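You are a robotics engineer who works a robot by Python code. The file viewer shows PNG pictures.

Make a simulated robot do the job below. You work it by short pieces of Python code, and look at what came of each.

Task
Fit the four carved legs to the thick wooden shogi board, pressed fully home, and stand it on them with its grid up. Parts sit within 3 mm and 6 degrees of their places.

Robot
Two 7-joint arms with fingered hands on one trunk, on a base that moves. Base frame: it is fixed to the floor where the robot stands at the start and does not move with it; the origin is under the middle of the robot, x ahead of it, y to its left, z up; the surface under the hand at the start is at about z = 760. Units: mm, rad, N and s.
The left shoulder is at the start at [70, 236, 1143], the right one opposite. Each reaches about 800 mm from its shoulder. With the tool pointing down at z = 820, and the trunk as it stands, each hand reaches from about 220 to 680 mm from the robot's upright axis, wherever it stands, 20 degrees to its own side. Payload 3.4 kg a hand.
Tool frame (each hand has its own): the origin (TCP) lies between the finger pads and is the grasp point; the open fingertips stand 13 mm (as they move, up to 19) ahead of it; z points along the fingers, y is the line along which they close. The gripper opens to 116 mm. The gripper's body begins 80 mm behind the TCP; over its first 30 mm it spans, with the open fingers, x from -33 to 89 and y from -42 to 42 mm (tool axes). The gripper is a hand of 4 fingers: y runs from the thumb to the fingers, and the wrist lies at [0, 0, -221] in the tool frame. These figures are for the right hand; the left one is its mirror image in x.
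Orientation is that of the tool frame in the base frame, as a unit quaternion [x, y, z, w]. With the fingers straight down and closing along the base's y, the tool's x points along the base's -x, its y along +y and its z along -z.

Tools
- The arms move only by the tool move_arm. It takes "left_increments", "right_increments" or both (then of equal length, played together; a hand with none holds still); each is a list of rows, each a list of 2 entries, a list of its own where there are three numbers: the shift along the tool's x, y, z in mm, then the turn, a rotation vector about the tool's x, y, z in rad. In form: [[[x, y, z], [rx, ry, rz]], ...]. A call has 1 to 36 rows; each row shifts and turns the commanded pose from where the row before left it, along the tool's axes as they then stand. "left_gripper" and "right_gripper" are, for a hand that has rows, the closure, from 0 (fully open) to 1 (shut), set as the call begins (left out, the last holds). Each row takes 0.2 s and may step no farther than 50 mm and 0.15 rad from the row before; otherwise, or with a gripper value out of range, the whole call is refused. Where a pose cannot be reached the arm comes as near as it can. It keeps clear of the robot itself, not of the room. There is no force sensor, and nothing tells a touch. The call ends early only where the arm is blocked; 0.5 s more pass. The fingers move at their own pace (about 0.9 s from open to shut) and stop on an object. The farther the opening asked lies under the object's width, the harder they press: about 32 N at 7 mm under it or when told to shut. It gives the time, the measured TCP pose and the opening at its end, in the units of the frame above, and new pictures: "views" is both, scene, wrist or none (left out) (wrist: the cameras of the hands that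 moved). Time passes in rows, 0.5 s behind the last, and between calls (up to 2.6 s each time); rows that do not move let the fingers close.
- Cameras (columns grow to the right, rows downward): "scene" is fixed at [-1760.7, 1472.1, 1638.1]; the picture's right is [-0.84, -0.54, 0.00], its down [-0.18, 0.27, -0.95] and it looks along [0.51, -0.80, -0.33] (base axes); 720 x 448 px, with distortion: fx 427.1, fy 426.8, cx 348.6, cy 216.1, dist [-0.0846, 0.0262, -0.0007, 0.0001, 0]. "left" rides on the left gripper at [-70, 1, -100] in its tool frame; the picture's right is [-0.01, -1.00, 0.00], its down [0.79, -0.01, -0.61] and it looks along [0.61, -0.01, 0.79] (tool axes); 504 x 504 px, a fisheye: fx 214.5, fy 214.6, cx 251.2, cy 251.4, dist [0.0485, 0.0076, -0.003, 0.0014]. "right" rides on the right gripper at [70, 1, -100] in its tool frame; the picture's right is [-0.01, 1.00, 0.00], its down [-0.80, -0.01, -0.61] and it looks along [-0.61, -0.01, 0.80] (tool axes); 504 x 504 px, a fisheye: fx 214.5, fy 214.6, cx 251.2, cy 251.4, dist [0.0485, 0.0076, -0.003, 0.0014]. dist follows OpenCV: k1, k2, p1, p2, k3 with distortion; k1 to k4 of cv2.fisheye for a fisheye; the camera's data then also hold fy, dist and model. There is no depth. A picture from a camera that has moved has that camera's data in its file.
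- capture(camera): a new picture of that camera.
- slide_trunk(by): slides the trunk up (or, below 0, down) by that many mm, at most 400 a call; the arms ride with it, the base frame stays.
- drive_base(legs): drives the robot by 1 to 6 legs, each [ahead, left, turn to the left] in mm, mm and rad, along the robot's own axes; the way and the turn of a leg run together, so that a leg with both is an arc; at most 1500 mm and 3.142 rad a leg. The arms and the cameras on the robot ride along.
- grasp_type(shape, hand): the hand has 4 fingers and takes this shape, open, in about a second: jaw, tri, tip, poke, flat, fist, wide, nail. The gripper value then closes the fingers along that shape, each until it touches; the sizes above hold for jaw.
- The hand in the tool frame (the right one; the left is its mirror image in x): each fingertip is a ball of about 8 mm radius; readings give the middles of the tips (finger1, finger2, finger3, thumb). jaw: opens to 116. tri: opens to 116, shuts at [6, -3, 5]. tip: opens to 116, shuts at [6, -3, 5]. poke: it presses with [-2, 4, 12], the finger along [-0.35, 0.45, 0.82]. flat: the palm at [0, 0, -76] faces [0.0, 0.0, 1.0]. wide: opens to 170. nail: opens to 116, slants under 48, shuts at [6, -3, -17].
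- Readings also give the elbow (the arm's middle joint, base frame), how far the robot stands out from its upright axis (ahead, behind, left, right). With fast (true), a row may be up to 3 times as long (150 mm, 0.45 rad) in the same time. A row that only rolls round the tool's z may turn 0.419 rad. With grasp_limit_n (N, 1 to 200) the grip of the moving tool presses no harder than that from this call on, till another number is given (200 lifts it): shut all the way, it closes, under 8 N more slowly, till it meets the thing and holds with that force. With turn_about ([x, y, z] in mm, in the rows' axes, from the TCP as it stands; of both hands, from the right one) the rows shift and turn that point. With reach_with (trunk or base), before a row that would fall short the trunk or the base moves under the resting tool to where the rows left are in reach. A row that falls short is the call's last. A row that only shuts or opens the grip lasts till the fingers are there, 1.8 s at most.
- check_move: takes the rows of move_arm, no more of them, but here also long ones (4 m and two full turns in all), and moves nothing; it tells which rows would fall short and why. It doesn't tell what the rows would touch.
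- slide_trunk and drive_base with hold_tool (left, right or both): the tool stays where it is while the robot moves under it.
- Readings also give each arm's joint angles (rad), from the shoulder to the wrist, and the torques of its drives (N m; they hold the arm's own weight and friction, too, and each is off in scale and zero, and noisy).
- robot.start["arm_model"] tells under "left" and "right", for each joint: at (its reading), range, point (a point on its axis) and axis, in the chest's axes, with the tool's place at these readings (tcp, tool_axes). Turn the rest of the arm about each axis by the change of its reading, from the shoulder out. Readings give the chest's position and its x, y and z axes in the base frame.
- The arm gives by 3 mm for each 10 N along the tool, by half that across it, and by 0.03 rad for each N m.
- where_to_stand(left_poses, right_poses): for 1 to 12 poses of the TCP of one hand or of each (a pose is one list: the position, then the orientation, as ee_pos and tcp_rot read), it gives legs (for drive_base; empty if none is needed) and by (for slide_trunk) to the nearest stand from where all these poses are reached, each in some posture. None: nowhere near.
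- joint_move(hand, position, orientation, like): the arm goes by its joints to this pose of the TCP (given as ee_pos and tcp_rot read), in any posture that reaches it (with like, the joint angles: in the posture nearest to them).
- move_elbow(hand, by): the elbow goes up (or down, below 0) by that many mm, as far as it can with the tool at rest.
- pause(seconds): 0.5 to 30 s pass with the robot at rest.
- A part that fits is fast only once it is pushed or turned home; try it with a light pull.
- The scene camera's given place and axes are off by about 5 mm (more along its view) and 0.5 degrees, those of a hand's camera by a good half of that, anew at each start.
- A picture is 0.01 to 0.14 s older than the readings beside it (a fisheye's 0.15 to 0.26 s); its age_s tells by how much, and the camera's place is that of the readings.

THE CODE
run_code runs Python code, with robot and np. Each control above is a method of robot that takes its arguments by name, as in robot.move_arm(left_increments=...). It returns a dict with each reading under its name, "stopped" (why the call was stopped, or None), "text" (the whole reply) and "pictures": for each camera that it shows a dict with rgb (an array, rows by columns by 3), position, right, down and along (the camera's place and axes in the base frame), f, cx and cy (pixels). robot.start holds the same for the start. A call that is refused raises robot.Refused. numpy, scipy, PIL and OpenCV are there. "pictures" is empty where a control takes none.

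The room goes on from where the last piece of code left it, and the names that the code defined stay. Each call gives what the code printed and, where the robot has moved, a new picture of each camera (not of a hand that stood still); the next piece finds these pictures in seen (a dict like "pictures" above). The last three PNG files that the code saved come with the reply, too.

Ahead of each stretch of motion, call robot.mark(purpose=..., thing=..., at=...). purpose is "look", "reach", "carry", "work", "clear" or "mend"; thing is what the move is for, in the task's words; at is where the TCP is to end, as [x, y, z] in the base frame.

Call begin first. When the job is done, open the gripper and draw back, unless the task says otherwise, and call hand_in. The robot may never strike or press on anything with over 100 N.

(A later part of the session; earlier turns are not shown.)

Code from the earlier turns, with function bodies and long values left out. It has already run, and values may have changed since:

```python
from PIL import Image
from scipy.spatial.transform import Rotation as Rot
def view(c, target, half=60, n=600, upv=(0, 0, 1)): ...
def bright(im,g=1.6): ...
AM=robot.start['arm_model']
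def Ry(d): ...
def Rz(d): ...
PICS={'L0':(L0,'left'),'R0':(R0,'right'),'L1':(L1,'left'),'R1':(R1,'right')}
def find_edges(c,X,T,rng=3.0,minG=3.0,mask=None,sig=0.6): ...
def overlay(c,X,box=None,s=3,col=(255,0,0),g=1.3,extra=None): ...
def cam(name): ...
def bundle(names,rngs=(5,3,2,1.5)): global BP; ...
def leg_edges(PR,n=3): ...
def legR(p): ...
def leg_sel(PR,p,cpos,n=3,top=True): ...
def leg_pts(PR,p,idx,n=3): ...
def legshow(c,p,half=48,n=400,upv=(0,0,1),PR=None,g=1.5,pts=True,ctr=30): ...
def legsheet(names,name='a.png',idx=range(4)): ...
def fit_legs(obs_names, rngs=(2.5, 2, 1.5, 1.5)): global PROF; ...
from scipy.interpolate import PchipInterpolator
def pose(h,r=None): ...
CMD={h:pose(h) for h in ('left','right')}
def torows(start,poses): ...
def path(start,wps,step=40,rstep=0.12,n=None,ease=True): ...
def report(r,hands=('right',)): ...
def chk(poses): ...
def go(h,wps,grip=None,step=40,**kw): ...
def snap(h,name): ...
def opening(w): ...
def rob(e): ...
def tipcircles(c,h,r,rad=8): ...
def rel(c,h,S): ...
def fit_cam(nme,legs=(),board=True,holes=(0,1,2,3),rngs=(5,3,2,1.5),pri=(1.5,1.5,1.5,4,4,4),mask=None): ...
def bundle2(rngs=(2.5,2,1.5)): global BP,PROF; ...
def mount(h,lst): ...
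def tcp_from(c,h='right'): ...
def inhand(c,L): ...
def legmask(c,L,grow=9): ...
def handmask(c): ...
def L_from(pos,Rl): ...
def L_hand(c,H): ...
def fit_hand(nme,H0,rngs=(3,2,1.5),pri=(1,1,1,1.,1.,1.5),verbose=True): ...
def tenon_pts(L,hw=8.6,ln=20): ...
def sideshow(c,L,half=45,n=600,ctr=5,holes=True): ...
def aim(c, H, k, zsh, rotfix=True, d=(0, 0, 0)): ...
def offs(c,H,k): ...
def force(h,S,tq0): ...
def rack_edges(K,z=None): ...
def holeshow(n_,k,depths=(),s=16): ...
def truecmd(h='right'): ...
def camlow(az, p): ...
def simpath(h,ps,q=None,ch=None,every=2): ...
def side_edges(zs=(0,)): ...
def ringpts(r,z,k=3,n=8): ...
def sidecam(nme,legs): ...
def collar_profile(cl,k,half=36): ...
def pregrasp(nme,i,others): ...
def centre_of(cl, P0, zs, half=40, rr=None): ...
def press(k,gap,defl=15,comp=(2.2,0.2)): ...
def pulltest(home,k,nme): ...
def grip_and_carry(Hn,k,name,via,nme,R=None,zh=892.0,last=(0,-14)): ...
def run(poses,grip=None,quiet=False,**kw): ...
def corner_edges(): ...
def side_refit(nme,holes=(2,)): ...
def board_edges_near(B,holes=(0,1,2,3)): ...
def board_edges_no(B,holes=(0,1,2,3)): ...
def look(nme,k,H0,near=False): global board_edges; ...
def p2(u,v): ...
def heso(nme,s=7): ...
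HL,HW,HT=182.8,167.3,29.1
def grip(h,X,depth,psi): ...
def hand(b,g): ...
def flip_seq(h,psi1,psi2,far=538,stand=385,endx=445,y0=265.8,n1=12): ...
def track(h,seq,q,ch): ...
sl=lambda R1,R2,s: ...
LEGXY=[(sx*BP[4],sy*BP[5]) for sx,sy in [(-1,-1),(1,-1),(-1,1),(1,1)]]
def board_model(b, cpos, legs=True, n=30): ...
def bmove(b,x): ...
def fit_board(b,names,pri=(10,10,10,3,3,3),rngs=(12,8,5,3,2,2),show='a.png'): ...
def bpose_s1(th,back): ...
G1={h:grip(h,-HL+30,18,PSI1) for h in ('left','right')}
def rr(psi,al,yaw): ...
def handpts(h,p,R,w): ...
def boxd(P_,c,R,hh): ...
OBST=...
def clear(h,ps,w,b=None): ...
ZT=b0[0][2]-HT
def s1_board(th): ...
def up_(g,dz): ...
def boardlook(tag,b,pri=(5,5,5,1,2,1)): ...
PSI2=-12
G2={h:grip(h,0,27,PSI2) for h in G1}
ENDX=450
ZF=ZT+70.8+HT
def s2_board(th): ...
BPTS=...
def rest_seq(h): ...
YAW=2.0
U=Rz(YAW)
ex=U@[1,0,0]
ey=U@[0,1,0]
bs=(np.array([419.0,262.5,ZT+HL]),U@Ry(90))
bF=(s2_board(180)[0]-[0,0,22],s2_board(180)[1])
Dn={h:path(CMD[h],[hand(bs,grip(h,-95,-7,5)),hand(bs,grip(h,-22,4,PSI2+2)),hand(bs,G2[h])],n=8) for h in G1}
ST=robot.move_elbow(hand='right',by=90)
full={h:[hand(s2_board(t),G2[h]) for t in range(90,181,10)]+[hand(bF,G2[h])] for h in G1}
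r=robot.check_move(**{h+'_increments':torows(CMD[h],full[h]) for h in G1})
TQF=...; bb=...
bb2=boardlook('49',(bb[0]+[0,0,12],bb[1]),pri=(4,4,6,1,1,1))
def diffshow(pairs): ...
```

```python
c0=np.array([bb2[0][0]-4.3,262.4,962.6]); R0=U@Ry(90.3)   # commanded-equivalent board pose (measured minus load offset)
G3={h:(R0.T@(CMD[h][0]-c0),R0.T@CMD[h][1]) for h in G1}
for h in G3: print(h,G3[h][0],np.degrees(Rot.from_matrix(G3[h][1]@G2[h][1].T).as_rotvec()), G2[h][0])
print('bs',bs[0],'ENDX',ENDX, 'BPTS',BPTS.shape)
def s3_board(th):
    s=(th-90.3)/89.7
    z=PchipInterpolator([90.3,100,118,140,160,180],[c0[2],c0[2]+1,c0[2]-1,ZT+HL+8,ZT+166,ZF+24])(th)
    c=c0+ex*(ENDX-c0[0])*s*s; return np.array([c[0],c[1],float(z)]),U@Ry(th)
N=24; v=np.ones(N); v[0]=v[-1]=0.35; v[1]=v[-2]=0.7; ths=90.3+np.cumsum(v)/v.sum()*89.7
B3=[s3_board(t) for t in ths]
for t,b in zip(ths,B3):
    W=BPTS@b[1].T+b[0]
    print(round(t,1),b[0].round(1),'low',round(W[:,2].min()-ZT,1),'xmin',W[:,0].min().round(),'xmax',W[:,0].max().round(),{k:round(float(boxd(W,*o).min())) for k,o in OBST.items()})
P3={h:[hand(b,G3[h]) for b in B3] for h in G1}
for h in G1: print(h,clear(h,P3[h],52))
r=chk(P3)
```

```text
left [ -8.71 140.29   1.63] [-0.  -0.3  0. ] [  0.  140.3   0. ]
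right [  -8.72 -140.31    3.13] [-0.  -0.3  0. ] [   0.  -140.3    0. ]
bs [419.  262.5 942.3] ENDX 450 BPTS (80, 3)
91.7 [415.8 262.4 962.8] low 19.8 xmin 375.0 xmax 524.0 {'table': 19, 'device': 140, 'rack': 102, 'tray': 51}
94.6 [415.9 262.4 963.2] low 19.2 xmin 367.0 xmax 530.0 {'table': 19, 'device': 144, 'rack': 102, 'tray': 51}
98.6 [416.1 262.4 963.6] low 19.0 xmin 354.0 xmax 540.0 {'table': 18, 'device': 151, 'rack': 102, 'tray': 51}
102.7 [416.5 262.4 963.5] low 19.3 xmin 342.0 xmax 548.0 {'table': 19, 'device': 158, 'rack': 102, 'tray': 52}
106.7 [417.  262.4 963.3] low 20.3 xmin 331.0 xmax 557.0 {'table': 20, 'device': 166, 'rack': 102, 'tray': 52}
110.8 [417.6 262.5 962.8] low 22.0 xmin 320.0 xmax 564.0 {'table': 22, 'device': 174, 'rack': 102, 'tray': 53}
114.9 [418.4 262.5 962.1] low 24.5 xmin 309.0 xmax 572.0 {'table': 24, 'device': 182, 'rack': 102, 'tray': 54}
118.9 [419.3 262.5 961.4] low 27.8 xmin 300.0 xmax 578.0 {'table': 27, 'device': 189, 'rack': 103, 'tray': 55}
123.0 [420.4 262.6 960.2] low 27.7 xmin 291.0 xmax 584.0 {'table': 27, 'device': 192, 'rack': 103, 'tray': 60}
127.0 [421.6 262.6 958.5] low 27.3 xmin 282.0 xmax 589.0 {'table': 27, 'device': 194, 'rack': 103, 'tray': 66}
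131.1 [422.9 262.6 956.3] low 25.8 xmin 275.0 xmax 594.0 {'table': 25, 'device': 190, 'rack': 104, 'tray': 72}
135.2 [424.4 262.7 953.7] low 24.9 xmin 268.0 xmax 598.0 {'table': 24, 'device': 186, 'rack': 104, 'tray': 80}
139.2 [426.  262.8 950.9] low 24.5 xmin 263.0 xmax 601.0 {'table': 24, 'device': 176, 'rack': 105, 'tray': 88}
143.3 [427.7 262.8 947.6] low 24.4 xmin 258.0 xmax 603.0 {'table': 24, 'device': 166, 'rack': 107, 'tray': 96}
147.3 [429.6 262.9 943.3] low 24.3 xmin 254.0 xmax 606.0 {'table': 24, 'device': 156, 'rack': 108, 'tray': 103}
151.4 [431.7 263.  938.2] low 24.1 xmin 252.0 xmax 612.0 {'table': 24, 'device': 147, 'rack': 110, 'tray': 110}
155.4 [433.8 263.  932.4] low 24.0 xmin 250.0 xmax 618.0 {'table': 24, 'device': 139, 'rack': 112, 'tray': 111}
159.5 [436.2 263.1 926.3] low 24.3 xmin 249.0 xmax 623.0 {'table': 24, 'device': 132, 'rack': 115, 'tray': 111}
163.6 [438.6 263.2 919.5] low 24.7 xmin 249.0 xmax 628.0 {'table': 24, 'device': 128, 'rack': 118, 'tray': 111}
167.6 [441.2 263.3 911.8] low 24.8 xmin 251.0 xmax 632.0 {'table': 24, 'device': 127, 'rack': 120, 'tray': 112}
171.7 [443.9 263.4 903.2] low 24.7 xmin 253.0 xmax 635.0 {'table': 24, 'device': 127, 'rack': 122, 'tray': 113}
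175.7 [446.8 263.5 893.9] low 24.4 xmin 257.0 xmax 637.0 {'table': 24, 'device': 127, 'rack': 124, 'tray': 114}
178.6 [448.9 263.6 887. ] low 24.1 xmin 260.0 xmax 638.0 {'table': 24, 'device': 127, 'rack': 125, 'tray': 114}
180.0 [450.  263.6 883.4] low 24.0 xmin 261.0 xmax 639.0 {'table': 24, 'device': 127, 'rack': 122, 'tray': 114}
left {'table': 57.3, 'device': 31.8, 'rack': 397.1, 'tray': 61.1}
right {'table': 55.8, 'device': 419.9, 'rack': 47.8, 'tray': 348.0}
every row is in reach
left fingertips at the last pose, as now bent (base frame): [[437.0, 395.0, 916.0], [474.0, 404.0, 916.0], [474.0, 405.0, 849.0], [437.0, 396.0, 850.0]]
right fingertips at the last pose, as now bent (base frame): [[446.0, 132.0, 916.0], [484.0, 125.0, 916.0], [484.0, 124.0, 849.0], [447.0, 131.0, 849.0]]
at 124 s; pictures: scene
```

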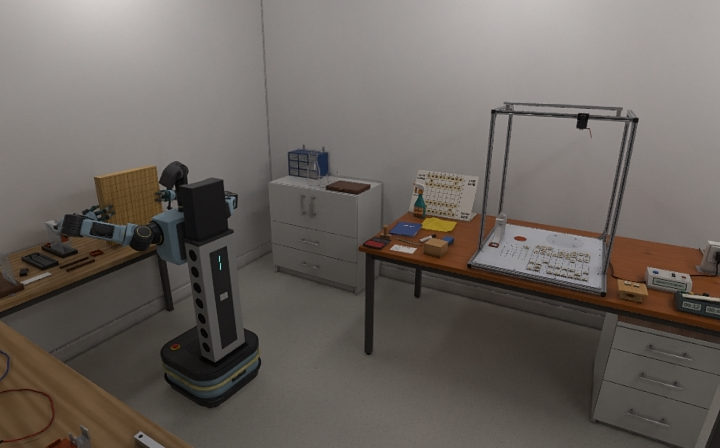

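```python
for h in G1:
    print(h, AM[h]['range']); simpath(h,P3[h]+[hand(bF,G3[h])],every=4)
```

```text
left [[-1.15192, 2.96706], [-0.40143, 2.56563], [-2.56563, 2.56563], [0.03491, 2.51327], [-2.86234, 2.86234], [-2.00713, 2.00713], [-3.00197, 3.00197]]
0 [413. 403. 971.] [-0.84  2.21  0.55  1.61  0.79  1.28 -0.45] 0.0 elbow [ 128.  699. 1027.] wrist [404. 619. 925.] cam [408. 486. 882.]
4 [416. 403. 971.] [-0.8   2.19  0.52  1.65  0.81  1.22 -0.21] 0.0 elbow [ 121.  702. 1030.] wrist [396. 619. 927.] cam [388. 485. 886.]
8 [422. 403. 967.] [-0.77  2.18  0.5   1.68  0.81  1.15  0.06] 0.0 elbow [ 116.  705. 1031.] wrist [389. 619. 928.] cam [371. 485. 892.]
12 [429. 403. 955.] [-0.77  2.17  0.48  1.69  0.8   1.09  0.33] 0.0 elbow [ 115.  706. 1031.] wrist [386. 618. 925.] cam [359. 484. 897.]
16 [438. 404. 935.] [-0.79  2.19  0.47  1.68  0.79  1.05  0.59] 0.0 elbow [ 119.  704. 1030.] wrist [388. 618. 915.] cam [354. 484. 897.]
20 [448. 404. 903.] [-0.86  2.22  0.47  1.65  0.78  1.04  0.84] 0.0 elbow [ 131.  698. 1025.] wrist [395. 619. 896.] cam [357. 484. 890.]
24 [454. 404. 858.] [-0.97  2.27  0.47  1.6   0.8   1.06  0.89] 0.0 elbow [ 148.  690. 1013.] wrist [400. 619. 857.] cam [362. 484. 857.]
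right [[-1.15192, 2.96706], [-0.40143, 2.56563], [-2.56563, 2.56563], [0.03491, 2.51327], [-2.86234, 2.86234], [-2.00713, 2.00713], [-3.00197, 3.00197]]
0 [424. 122. 971.] [ 1.33  1.01 -1.25  1.49  0.04  1.13  0.05] 0.0 elbow [ 147. -201.  897.] wrist [431. -94. 925.] cam [425.  39. 882.]
4 [427. 122. 971.] [ 1.23  1.02 -1.13  1.54 -0.03  1.06  0.35] 0.0 elbow [ 140. -204.  886.] wrist [422. -95. 926.] cam [405.  38. 885.]
8 [433. 123. 966.] [ 1.19  1.04 -1.08  1.58 -0.08  1.    0.66] 0.0 elbow [ 135. -207.  883.] wrist [415. -95. 927.] cam [387.  38. 891.]
12 [440. 123. 954.] [ 1.18  1.05 -1.07  1.59 -0.14  0.96  0.96] 0.0 elbow [ 133. -208.  881.] wrist [412. -95. 924.] cam [375.  37. 896.]
16 [448. 123. 933.] [ 1.17  1.05 -1.09  1.58 -0.19  0.93  1.25] 0.0 elbow [ 133. -208.  879.] wrist [414. -95. 914.] cam [370.  37. 896.]
20 [458. 123. 901.] [ 1.17  1.03 -1.14  1.55 -0.22  0.93  1.5 ] 0.0 elbow [ 136. -205.  876.] wrist [420. -95. 894.] cam [373.  37. 888.]
24 [464. 124. 856.] [ 1.12  1.   -1.18  1.49 -0.23  0.95  1.56] 0.0 elbow [ 139. -200.  865.] wrist [425. -94. 856.] cam [377.  37. 856.]
at 124 s; pictures: none, as the robot has not moved
```

```python
robot.mark(purpose='carry',thing='shogi board, over onto its legs',at=[round(float(v)) for v in hand(bF,G3['right'])[0]])
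r=run(P3)
print(r.get('short'))
bb3=boardlook('50',B3[-1],pri=(6,5,6,1.5,3,1))
print(bb3[0], np.degrees(Rot.from_matrix(bb3[1]@bF[1].T).as_rotvec()))
```

```text
left pos [456.5 403.7 880.6] err [ 2.71 -0.4  -1.17] rot err deg [ 0.14 -0.25  0.22] w 53.0
   q [-0.827, 2.363, 0.305, 1.616, 0.942, 1.129, 0.855] tq [14.68, 0.54, 12.52, -5.2, 4.96, 2.5, 0.28] 
   tips [[-19.5, 30.9, 4.6], [19.7, 30.6, 3.2], [18.8, -35.8, 5.3], [-18.4, -36.4, 3.8]] elbow [144.3, 673.0, 1046.8]
right pos [466.4 123.8 877.7] err [ 2.81  0.13 -2.57] rot err deg [ 0.1  -0.28 -0.31] w 51.3
   q [1.541, 1.037, -1.684, 1.513, 0.106, 0.925, 1.375] tq [14.89, -0.96, 15.67, 0.47, 5.35, 0.52, 0.37] 
   tips [[19.0, 32.7, 3.9], [-19.0, 32.8, 5.5], [-18.9, -33.9, 5.0], [19.0, -33.3, 4.4]] elbow [140.3, -206.1, 922.4]
t 129.4 stopped None chest [-86.3, 251.5, 931.3]
None
R50 59 med 0.23 [ 0.32 -0.92  0.48 -0.33 -2.71  1.98]
L50 49 med 0.15 [-0.03 -0.7   0.67  0.21 -2.51  2.06]
board [453.6 263.  875.9] euler zyx-ish [ 0.12 -0.71 -0.41] axes X [-0.9995, -0.0277, -0.0125] Y [-0.0278, 0.9996, 0.0017]
left [[11.1, 131.8, -35.3], [-26.9, 141.7, -34.9], [-26.3, 139.5, 31.5], [10.4, 132.9, 32.0]]
right [[8.8, -131.8, -34.7], [-28.8, -138.0, -34.7], [-28.4, -138.5, 32.0], [8.8, -131.3, 31.3]]
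[453.6 263.  875.9] [ 0.12 -0.71 -0.41]
at 129 s; pictures: scene, right, left, a.png
```

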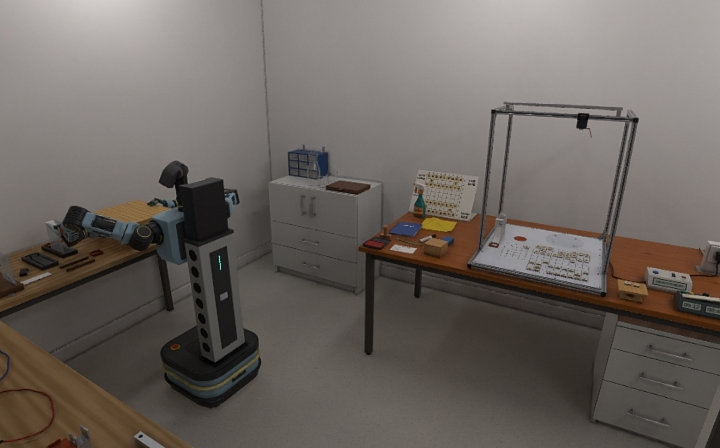

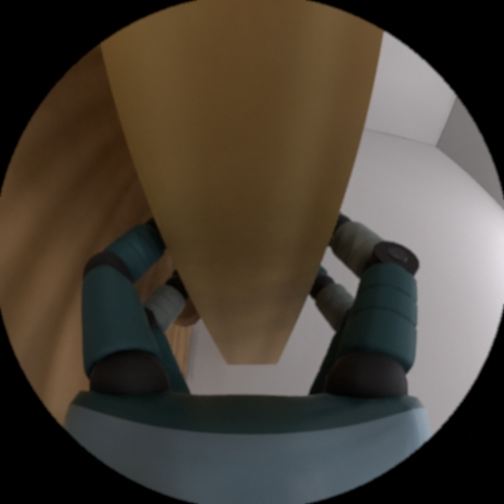

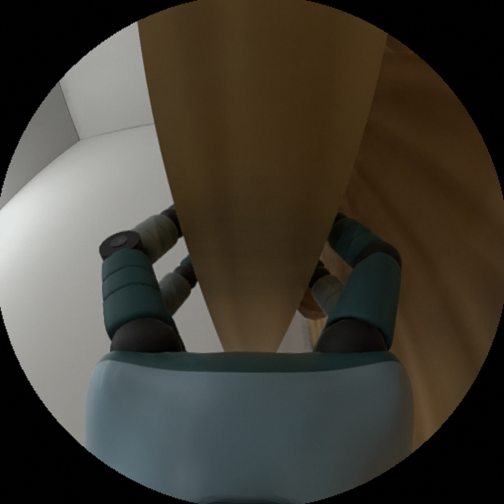

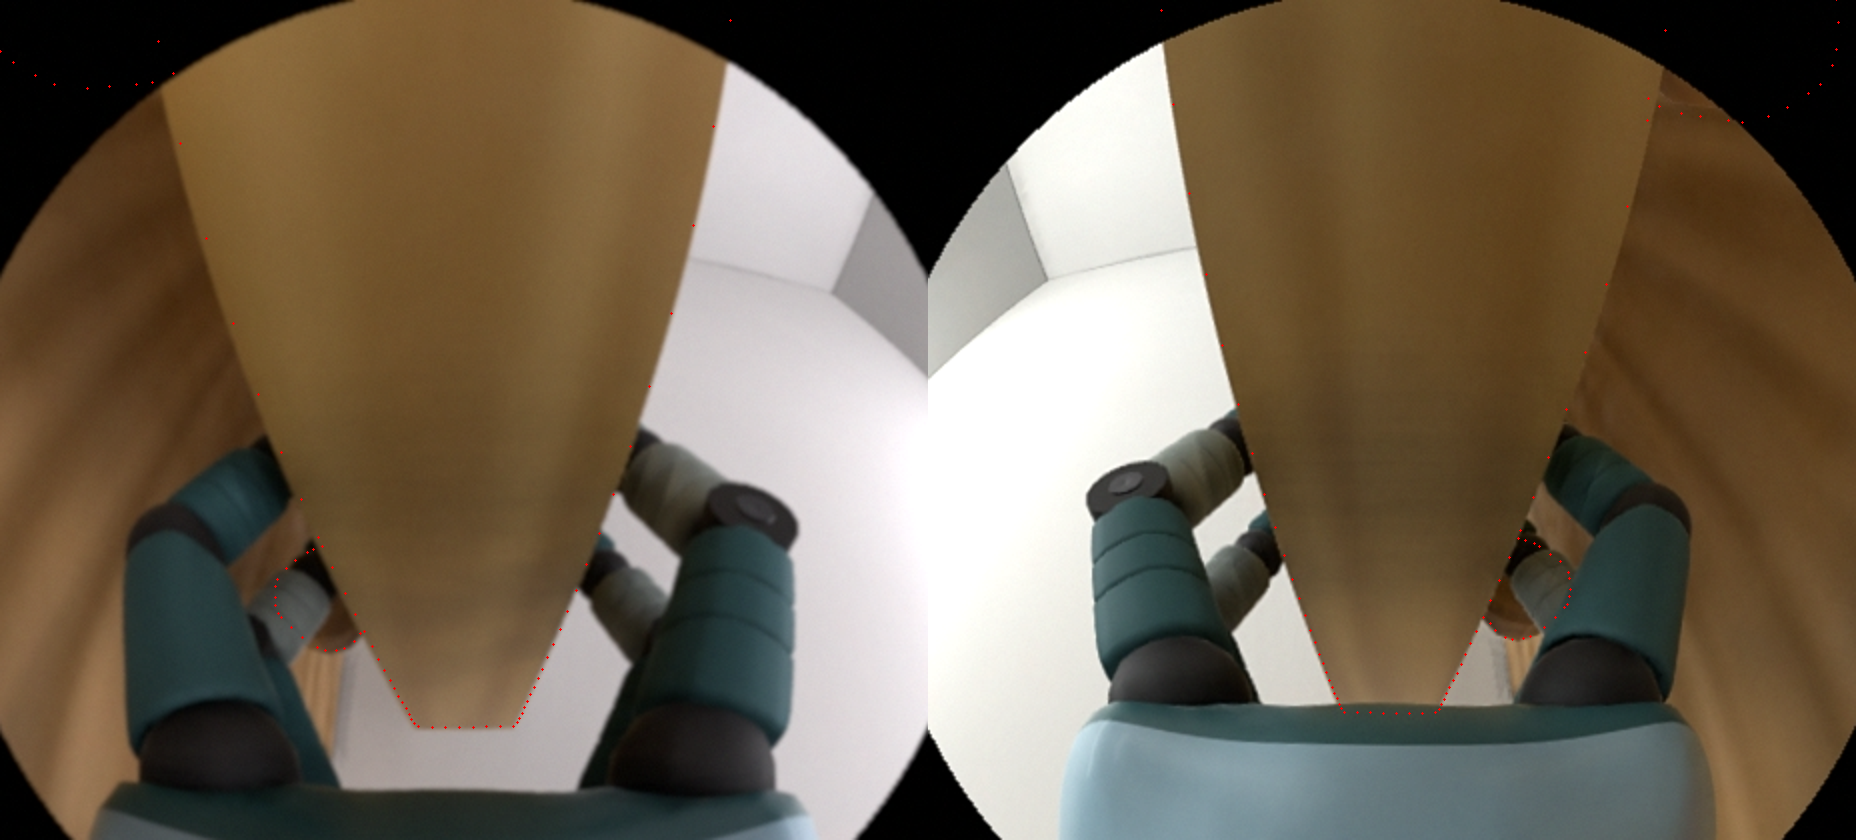

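```python
robot.mark(purpose='carry',thing='shogi board, down onto its legs',at=[464,124,859])
dz=np.cumsum([3.5,5.5,4.5,3.2,2.5,1.6,0.9]); b0=B3[-1]
B4=[(b0[0]-np.array([0,0,d]),b0[1]@Ry(0.3*d/dz[-1])) for d in dz]
P4={h:[hand(b,G3[h]) for b in B4] for h in G1}
r=run(P4)
bb4=boardlook('51',(bb3[0]-np.array([2,0,16.5]),bF[1]),pri=(6,5,6,1.5,2,1))
print(bb4[0], np.degrees(Rot.from_matrix(bb4[1]@bF[1].T).as_rotvec()))
```

```text
left pos [457.5 404.5 860.9] err [3.72 0.4  0.88] rot err deg [-0.08 -0.01  0.14] w 52.5
   q [-0.888, 2.365, 0.319, 1.597, 0.946, 1.138, 0.826] tq [11.35, 1.22, 9.61, -3.84, 2.83, 1.97, -0.01] 
   tips [[-19.5, 30.9, 4.6], [19.7, 30.6, 3.2], [18.8, -35.8, 5.3], [-18.4, -36.4, 3.8]] elbow [150.9, 670.7, 1036.1]
right pos [466.6 124.  859.8] err [3.03 0.33 1.28] rot err deg [ 0.08 -0.01 -0.06] w 51.4
   q [1.499, 1.025, -1.684, 1.494, 0.112, 0.934, 1.342] tq [12.25, -1.0, 11.44, 1.15, 3.34, 0.72, 0.17] 
   tips [[19.0, 32.7, 3.9], [-19.0, 32.8, 5.5], [-18.9, -33.9, 5.0], [19.0, -33.3, 4.4]] elbow [141.6, -205.1, 914.4]
t 131.1 stopped None chest [-86.1, 251.9, 931.1]
R51 57 med 0.17 [ 0.11 -0.11 -0.12 -0.36 -2.23  1.86]
L51 48 med 0.16 [-0.01 -0.01  0.13  0.18 -2.24  1.78]
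board [452.9  264.24 856.67] euler zyx-ish [-0.1  -0.05 -0.49] axes X [-0.9997, -0.0264, -0.0009] Y [-0.0264, 0.9996, -0.0018]
left [[9.7, 131.3, -35.4], [-28.3, 141.2, -35.1], [-27.8, 139.0, 31.3], [8.8, 132.4, 31.9]]
right [[7.8, -133.0, -35.6], [-29.7, -139.1, -35.7], [-29.5, -139.3, 31.0], [7.8, -132.3, 30.4]]
[452.9  264.24 856.67] [-0.1  -0.05 -0.49]
at 131 s; pictures: scene, right, left, a.png
```

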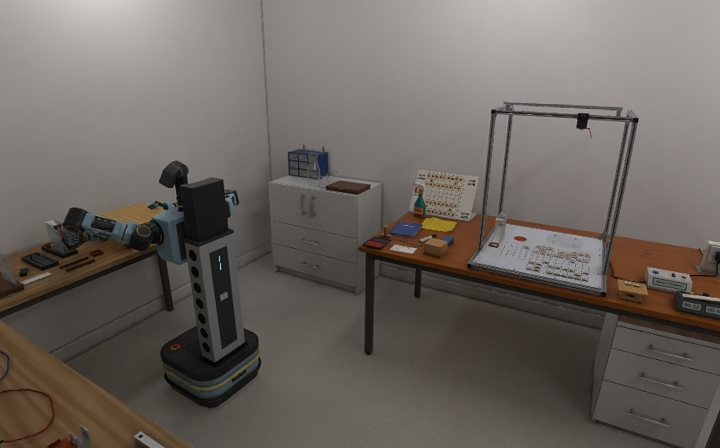

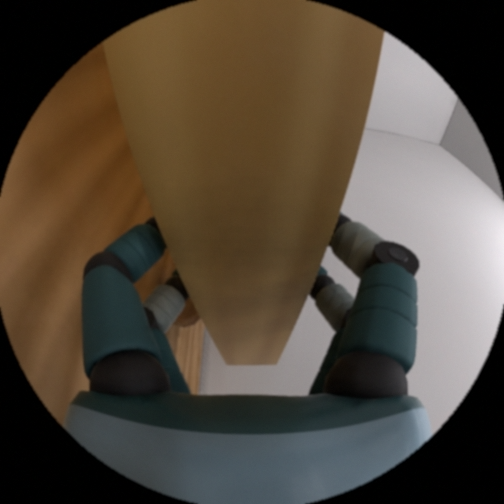

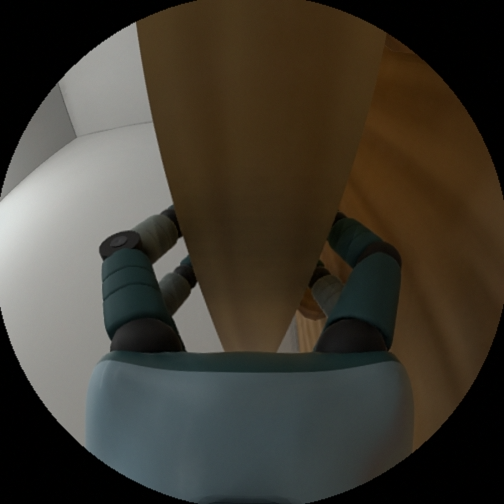

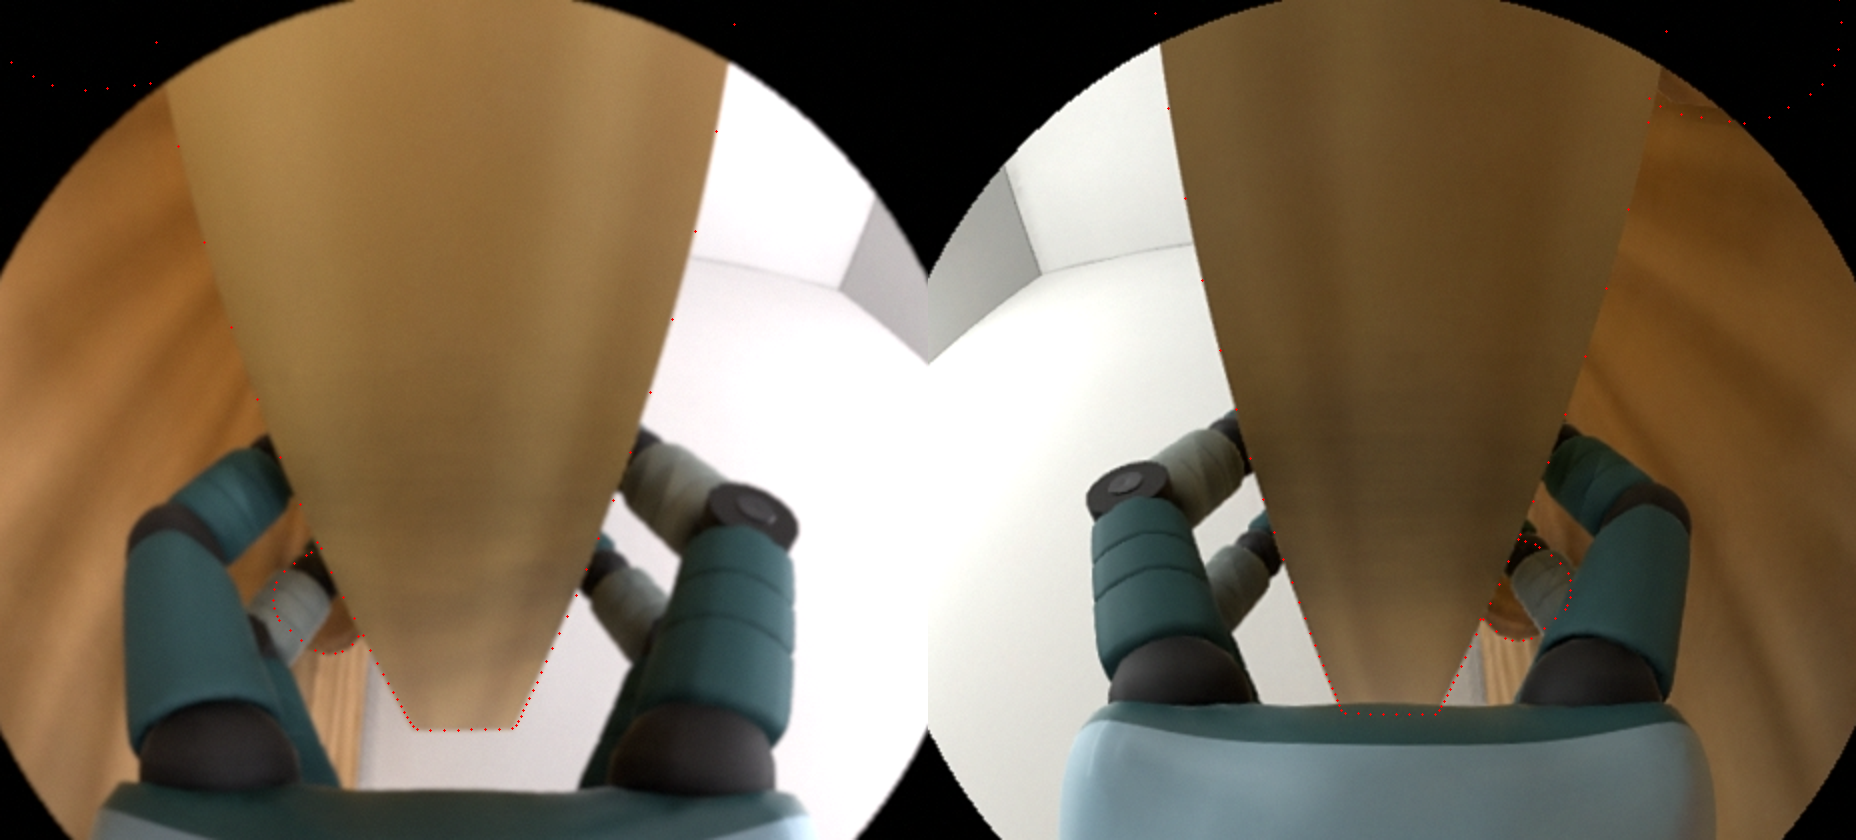

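```python
def away(h,out,back,dz,yaw=0):
    sg=1 if h=='left' else -1; p,R=CMD[h]; return p+sg*out*ey-back*ex+np.array([0,0,dz]),Rz(sg*yaw)@R
PW={}
for h in G1:
    PW[h]=path(CMD[h],[away(h,30,6,-1.5),away(h,62,20,-1),away(h,100,75,4,6),away(h,115,130,10,12)],step=30,rstep=0.1,n=8)
    print(h,clear(h,PW[h],86,bb4),'end',clear(h,PW[h][-1:],86,bb4)); simpath(h,PW[h],every=2)
    print(np.round([np.linalg.norm(r_[0]) for r_ in torows(CMD[h],PW[h])]))
r=chk(PW)
sc=robot.capture(camera='scene')['pictures']['scene']
im=Image.fromarray(sc['rgb']).crop((0,170,240,320)).resize((1440,900),Image.LANCZOS); im=im.point(lambda v:min(255,int(255*(v/255)**0.7*1.15))); im.save('a.png')
```

```text
left {'table': 24.9, 'device': 30.2, 'rack': 406.5, 'tray': 8.4, 'board': 10.7, 'legs': 76.9} end {'table': 36.4, 'device': 146.8, 'rack': 505.6, 'tray': 36.9, 'board': 66.0, 'legs': 95.9}
0 [451. 418. 859.] [-0.94  2.27  0.41  1.58  0.81  1.11  0.89] 0.0 elbow [ 145.  690. 1019.] wrist [398. 632. 859.] cam [359. 498. 859.]
2 [430. 467. 859.] [-0.85  2.14  0.33  1.59  0.69  1.18  0.95] 0.0 elbow [ 115.  713. 1013.] wrist [376. 682. 859.] cam [338. 547. 859.]
4 [385. 498. 863.] [-0.43  1.85  0.04  1.8   0.46  1.04  1.05] 0.0 elbow [ 39. 750. 989.] wrist [313. 707. 863.] cam [286. 569. 863.]
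6 [334. 513. 868.] [ 0.24  1.97 -0.7   2.04  0.57  1.02  0.91] 0.0 elbow [ -19.  747. 1023.] wrist [241. 714. 868.] cam [228. 575. 868.]
7 [320. 514. 870.] [ 0.4   1.99 -0.86  2.1   0.55  1.    0.91] 0.0 elbow [ -39.  746. 1023.] wrist [223. 713. 870.] cam [213. 574. 870.]
[14. 27. 27. 27. 29. 27. 27. 14.]
right {'table': 23.4, 'device': 434.4, 'rack': 1.9, 'tray': 355.9, 'board': 12.8, 'legs': 74.3} end {'table': 34.9, 'device': 559.6, 'rack': 8.9, 'tray': 459.9, 'board': 69.6, 'legs': 99.0}
0 [462. 110. 858.] [ 1.38  1.05 -1.53  1.48  0.01  0.97  1.4 ] 0.0 elbow [ 139. -208.  902.] wrist [ 424. -108.  857.] cam [376.  24. 858.]
2 [445.  59. 858.] [ 1.23  1.16 -1.35  1.48 -0.07  1.08  1.46] 0.0 elbow [ 110. -224.  892.] wrist [ 405. -159.  857.] cam [358. -27. 858.]
4 [401.  26. 862.] [ 1.07  1.4  -1.23  1.71 -0.02  1.01  1.41] 0.0 elbow [  49. -250.  905.] wrist [ 344. -188.  861.] cam [308. -53. 862.]
6 [351.   7. 867.] [ 0.94  1.68 -1.19  1.96  0.15  0.94  1.26] 0.0 elbow [ -16. -260.  942.] wrist [ 273. -200.  867.] cam [251. -62. 867.]
7 [338.   4. 869.] [ 0.9   1.76 -1.18  2.03  0.21  0.92  1.21] 0.0 elbow [ -32. -259.  955.] wrist [ 255. -201.  868.] cam [235. -62. 869.]
[14. 27. 27. 27. 29. 27. 27. 14.]
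every row is in reach
left fingertips at the last pose, as now bent (base frame): [[305.0, 503.0, 901.0], [339.0, 519.0, 901.0], [340.0, 518.0, 834.0], [305.0, 503.0, 834.0]]
right fingertips at the last pose, as now bent (base frame): [[323.0, 15.0, 901.0], [358.0, 1.0, 901.0], [358.0, 2.0, 834.0], [323.0, 15.0, 834.0]]
at 131 s; pictures: scene, a.png
```

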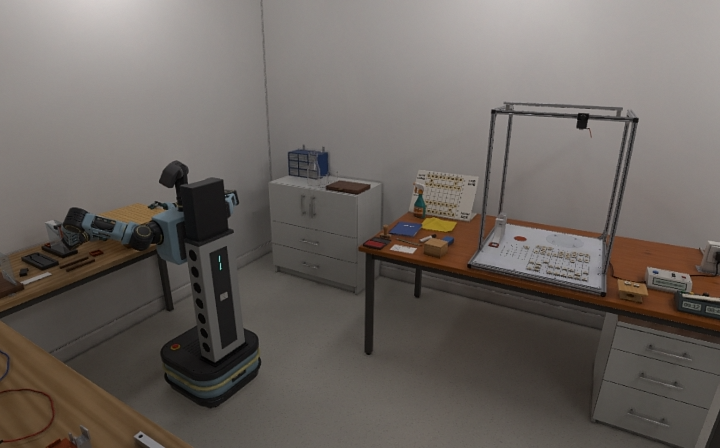

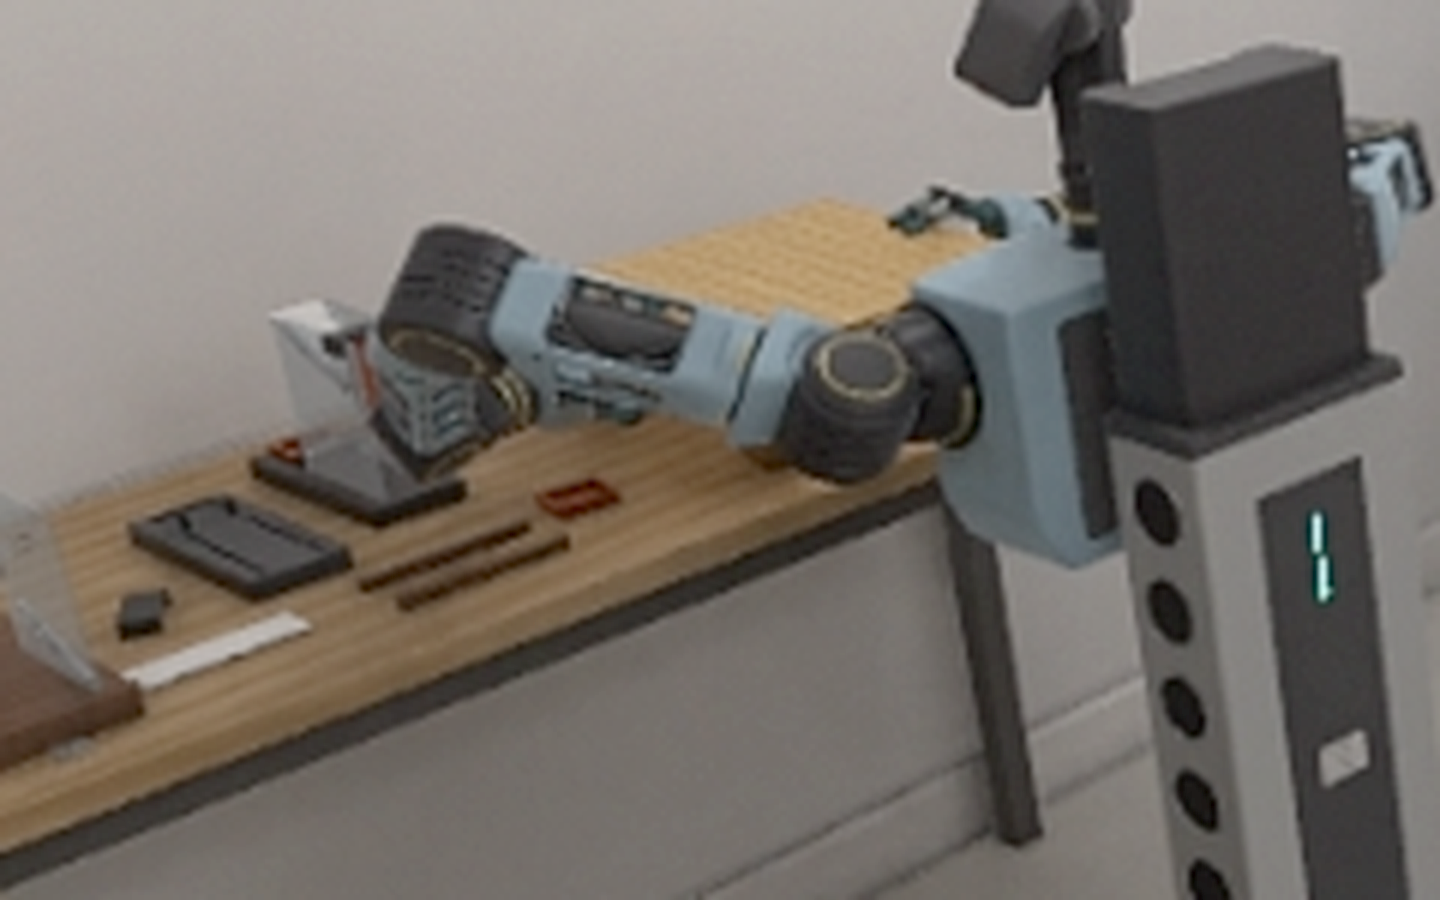

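```python
for h in G1:
    PW[h]=path(CMD[h],[away(h,28,6,-0.5),away(h,52,20,0),away(h,62,55,8,3)],step=30,rstep=0.1,n=5)
    print(h,[clear(h,[p_],80,bb4) for p_ in [CMD[h]]+PW[h]])
    e=PW[h][-1]; PB=path(e,[away(h,82,100,45,6),away(h,112,140,95,8)],step=35,n=5); print(clear(h,PB,80,bb4),clear(h,PB[-1:],80,bb4))
    simpath(h,PW[h]+PB,every=3)
```

```text
left [{'table': 28.0, 'device': 31.8, 'rack': 393.2, 'tray': 39.7, 'board': 6.8, 'legs': 70.8}, {'table': 27.7, 'device': 33.3, 'rack': 405.0, 'tray': 34.5, 'board': 7.1, 'legs': 76.2}, {'table': 27.6, 'device': 30.9, 'rack': 427.5, 'tray': 17.1, 'board': 7.2, 'legs': 82.9}, {'table': 28.1, 'device': 41.2, 'rack': 446.0, 'tray': 11.1, 'board': 13.6, 'legs': 81.8}, {'table': 32.4, 'device': 64.8, 'rack': 453.4, 'tray': 15.4, 'board': 16.9, 'legs': 71.4}, {'table': 36.0, 'device': 79.4, 'rack': 455.0, 'tray': 19.0, 'board': 16.7, 'legs': 64.0}]
{'table': 45.4, 'device': 93.8, 'rack': 460.4, 'tray': 28.4, 'board': 20.2, 'legs': 60.9} {'table': 123.0, 'device': 157.3, 'rack': 516.8, 'tray': 114.2, 'board': 66.6, 'legs': 118.9}
0 [452. 416. 860.] [-0.94  2.27  0.41  1.58  0.81  1.11  0.89] 0.0 elbow [ 145.  690. 1019.] wrist [398. 631. 860.] cam [360. 496. 860.]
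3 [410. 463. 864.] [-0.72  2.04  0.25  1.73  0.64  1.08  0.95] 0.0 elbow [  87.  728. 1012.] wrist [348. 676. 864.] cam [315. 540. 864.]
6 [359. 479. 897.] [-0.02  1.89 -0.29  1.98  0.49  0.97  1.08] 0.0 elbow [   9.  749. 1010.] wrist [285. 687. 897.] cam [260. 550. 897.]
9 [310. 511. 955.] [ 0.7   2.02 -0.84  2.1   0.41  1.02  1.29] 0.0 elbow [ -70.  743. 1020.] wrist [227. 716. 955.] cam [208. 578. 955.]
right [{'table': 26.5, 'device': 420.7, 'rack': 27.4, 'tray': 342.8, 'board': 8.8, 'legs': 69.0}, {'table': 26.2, 'device': 432.7, 'rack': 30.2, 'tray': 354.6, 'board': 9.1, 'legs': 74.1}, {'table': 26.1, 'device': 455.8, 'rack': 30.1, 'tray': 376.9, 'board': 9.3, 'legs': 85.8}, {'table': 26.6, 'device': 476.2, 'rack': 28.6, 'tray': 395.6, 'board': 16.3, 'legs': 85.2}, {'table': 30.9, 'device': 487.2, 'rack': 26.4, 'tray': 404.1, 'board': 20.1, 'legs': 75.6}, {'table': 34.5, 'device': 490.7, 'rack': 27.2, 'tray': 405.7, 'board': 19.4, 'legs': 67.7}]
{'table': 43.9, 'device': 498.2, 'rack': 29.2, 'tray': 411.7, 'board': 22.5, 'legs': 64.5} {'table': 121.5, 'device': 561.4, 'rack': 95.5, 'tray': 475.1, 'board': 69.7, 'legs': 120.3}
0 [462. 112. 858.] [ 1.38  1.05 -1.53  1.48  0.01  0.97  1.4 ] 0.0 elbow [ 140. -207.  902.] wrist [ 424. -106.  858.] cam [376.  25. 858.]
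3 [424.  61. 863.] [ 1.16  1.26 -1.28  1.63 -0.07  1.    1.46] 0.0 elbow [  85. -236.  895.] wrist [ 378. -155.  863.] cam [335. -22. 863.]
6 [374.  43. 896.] [ 1.04  1.51 -1.13  1.89 -0.    0.92  1.48] 0.0 elbow [  24. -256.  920.] wrist [ 315. -171.  896.] cam [280. -35. 896.]
9 [328.   7. 954.] [ 1.02  1.79 -1.02  2.03  0.13  0.99  1.52] 0.0 elbow [ -41. -257.  962.] wrist [ 259. -204.  953.] cam [230. -67. 954.]
at 131 s; pictures: none, as the robot has not moved
```

```python
robot.mark(purpose='clear',thing='shogi board',at=[round(float(v)) for v in PW['right'][-1][0]])
r=run({h:[CMD[h]] for h in G1},opening(80))
ok=all(ST[h+'_width']>74 for h in G1) and not r.get('short')
if ok:
    r=run(PW)
    bb5=boardlook('52',bb4,pri=(5,5,4,1,1,1.5))
    print(bb5[0], np.degrees(Rot.from_matrix(bb5[1]@bF[1].T).as_rotvec()))
```

```text
left pos [453.8 405.3 859. ] err [ 0.02  1.2  -1.02] rot err deg [-0.23 -0.11  0.22] w 81.2
   q [-0.904, 2.365, 0.323, 1.588, 0.948, 1.145, 0.822] tq [8.31, 1.36, 5.33, -2.49, 0.82, 0.41, 0.07] 
   tips [[-18.7, 48.9, 5.0], [19.1, 48.4, 5.0], [18.9, -49.2, 5.4], [-19.6, -47.3, 5.6]] elbow [152.1, 672.0, 1036.0]
right pos [464.6 124.6 858.4] err [ 1.03  0.93 -0.12] rot err deg [ 0.07 -0.09  0.02] w 82.9
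   q [1.496, 1.014, -1.686, 1.478, 0.112, 0.942, 1.342] tq [9.17, -1.07, 6.09, 0.86, 0.95, 0.03, 0.17] 
   tips [[19.0, 48.0, 4.3], [-19.5, 48.6, 4.7], [-19.5, -48.5, 4.7], [19.0, -48.3, 5.3]] elbow [142.6, -199.9, 915.6]
t 132.3 stopped None chest [-90.5, 251.0, 931.1]
left pos [397.4 463.4 868.5] err [ 0.75 -0.74  0.48] rot err deg [-0.08 -0.01  0.07] w 81.2
   q [-0.572, 2.138, 0.045, 1.794, 0.782, 1.126, 0.848] tq [6.56, 2.93, 5.45, -1.8, 0.79, 0.4, 0.11] 
   tips [[-18.7, 48.9, 5.0], [19.1, 48.4, 5.0], [18.9, -49.2, 5.4], [-19.6, -47.3, 5.6]] elbow [81.4, 715.3, 1039.9]
right pos [413.1  60.  867.4] err [2.33 0.21 0.88] rot err deg [-0.07  0.09 -0.07] w 81.8
   q [1.496, 1.316, -1.672, 1.703, 0.077, 0.963, 1.363] tq [7.27, -0.78, 6.03, 1.08, 0.94, 0.1, 0.21] 
   tips [[19.0, 48.0, 4.3], [-19.5, 48.6, 4.7], [-19.5, -48.5, 4.7], [19.4, -48.0, 5.3]] elbow [73.6, -244.4, 921.7]
t 133.9 stopped None chest [-90.8, 251.0, 931.1]
R52 89 med 0.28 [ 0.04 -1.06 -0.23 -1.27 -1.93  1.02]
L52 105 med 0.21 [ 0.13  0.09  1.15  1.4  -1.57  1.53]
board [450.93 263.16 857.48] euler zyx-ish [0.29 0.1  0.18] axes X [-0.9996, -0.0296, 0.0008] Y [-0.0296, 0.9996, 0.0033]
left [[64.3, 192.2, -59.2], [27.9, 202.2, -58.7], [27.9, 201.4, 38.9], [65.0, 191.0, 36.9]]
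right [[61.1, -192.7, -58.5], [23.7, -202.1, -59.1], [23.8, -202.6, 38.0], [61.3, -192.1, 37.5]]
[450.93 263.16 857.48] [ 0.19  0.05 -0.3 ]
at 134 s; pictures: scene, right, left, a.png
```

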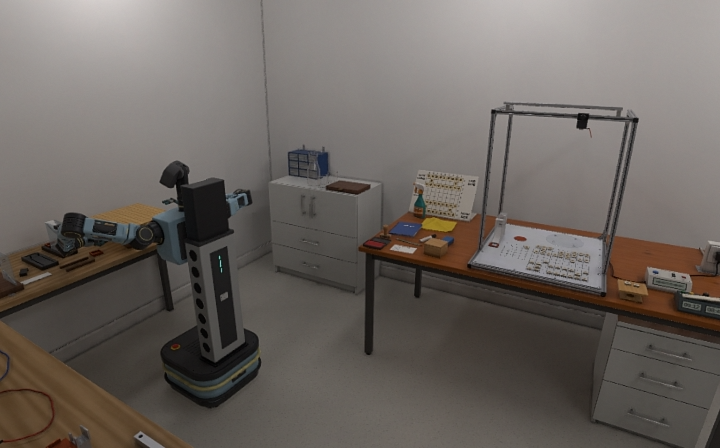

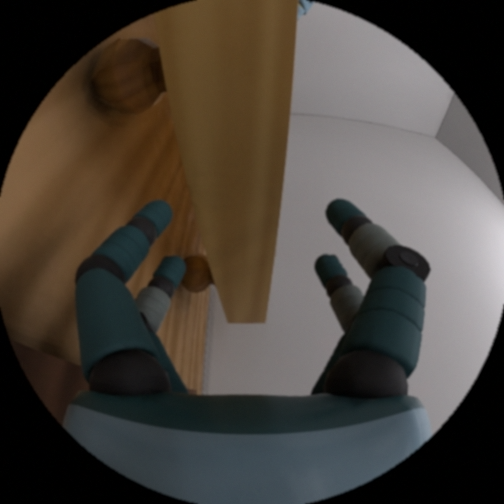

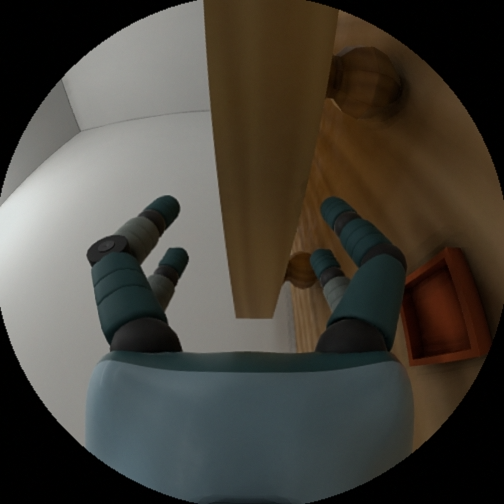

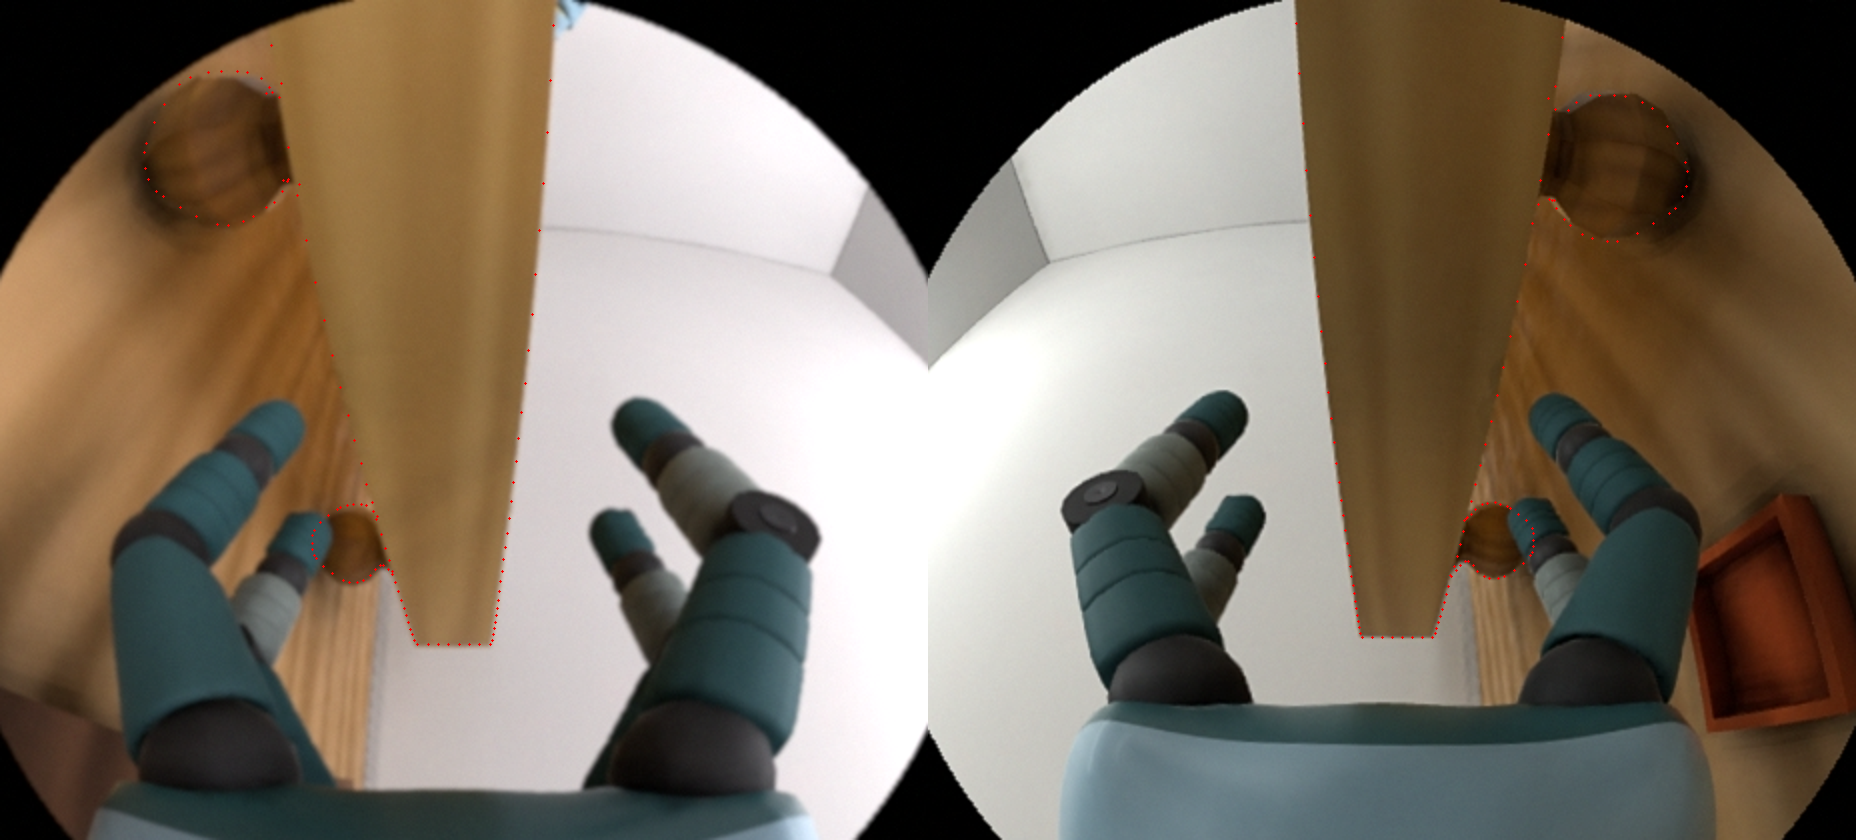

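```python
ims=[]
for x,y in LEGXY:
    t=bb5[0]+bb5[1]@np.array([x,y,HT+25]); n_='L52' if t[1]>263 else 'R52'
    vc=view(cam(n_),t,half=60,n=460); ims.append(overlay(vc,board_model(bb5,vc['position'])[0]@bb5[1].T+bb5[0],None,1,g=2.0))
Image.fromarray(np.hstack(ims)).save('a.png')
PB={h:path(CMD[h],[away(h,22,40,40,3),away(h,58,95,110,5)],step=35,n=6) for h in G1}
for h in G1:
    print(h,clear(h,PB[h][:1],100,bb5),clear(h,PB[h][1:],116,bb5),clear(h,PB[h][-1:],116,bb5)); simpath(h,PB[h],every=3)
r=chk(PB)
```

```text
left {'table': 40.5, 'device': 91.4, 'rack': 460.4, 'tray': 23.5, 'board': 23.4, 'legs': 65.1} {'table': 56.8, 'device': 112.5, 'rack': 472.5, 'tray': 39.8, 'board': 32.9, 'legs': 66.9} {'table': 136.1, 'device': 165.4, 'rack': 525.8, 'tray': 130.4, 'board': 76.7, 'legs': 129.8}
0 [386. 469. 878.] [-0.48  1.98  0.08  1.84  0.6   1.03  0.98] 0.0 elbow [  52.  737. 1016.] wrist [318. 680. 878.] cam [289. 543. 878.]
3 [326. 502. 943.] [ 0.44  1.99 -0.65  2.05  0.47  1.02  1.21] 0.0 elbow [ -44.  744. 1027.] wrist [247. 709. 943.] cam [225. 570. 943.]
5 [300. 519. 978.] [ 0.82  2.03 -0.87  2.08  0.35  1.04  1.4 ] 0.0 elbow [ -86.  742. 1014.] wrist [217. 724. 978.] cam [197. 585. 978.]
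right {'table': 39.0, 'device': 498.4, 'rack': 25.3, 'tray': 411.4, 'board': 23.6, 'legs': 66.3} {'table': 55.3, 'device': 514.3, 'rack': 32.3, 'tray': 424.3, 'board': 33.2, 'legs': 67.8} {'table': 134.6, 'device': 572.4, 'rack': 108.6, 'tray': 485.5, 'board': 77.1, 'legs': 129.7}
0 [400.  54. 877.] [ 1.36  1.37 -1.5   1.75  0.02  0.95  1.42] 0.0 elbow [  58. -248.  916.] wrist [ 347. -161.  876.] cam [308. -27. 877.]
3 [343.  17. 941.] [ 1.21  1.66 -1.2   1.97  0.04  0.96  1.57] 0.0 elbow [ -20. -261.  941.] wrist [ 278. -195.  941.] cam [247. -58. 941.]
5 [318.  -1. 977.] [ 1.16  1.79 -1.08  2.01  0.09  1.01  1.63] 0.0 elbow [ -51. -258.  958.] wrist [ 249. -212.  976.] cam [220. -75. 977.]
every row is in reach
left fingertips at the last pose, as now bent (base frame): [[284.0, 508.0, 1026.0], [320.0, 522.0, 1026.0], [320.0, 522.0, 929.0], [285.0, 507.0, 930.0]]
right fingertips at the last pose, as now bent (base frame): [[302.0, 9.0, 1024.0], [339.0, -3.0, 1024.0], [339.0, -3.0, 928.0], [302.0, 9.0, 928.0]]
at 134 s; pictures: scene, a.png
```

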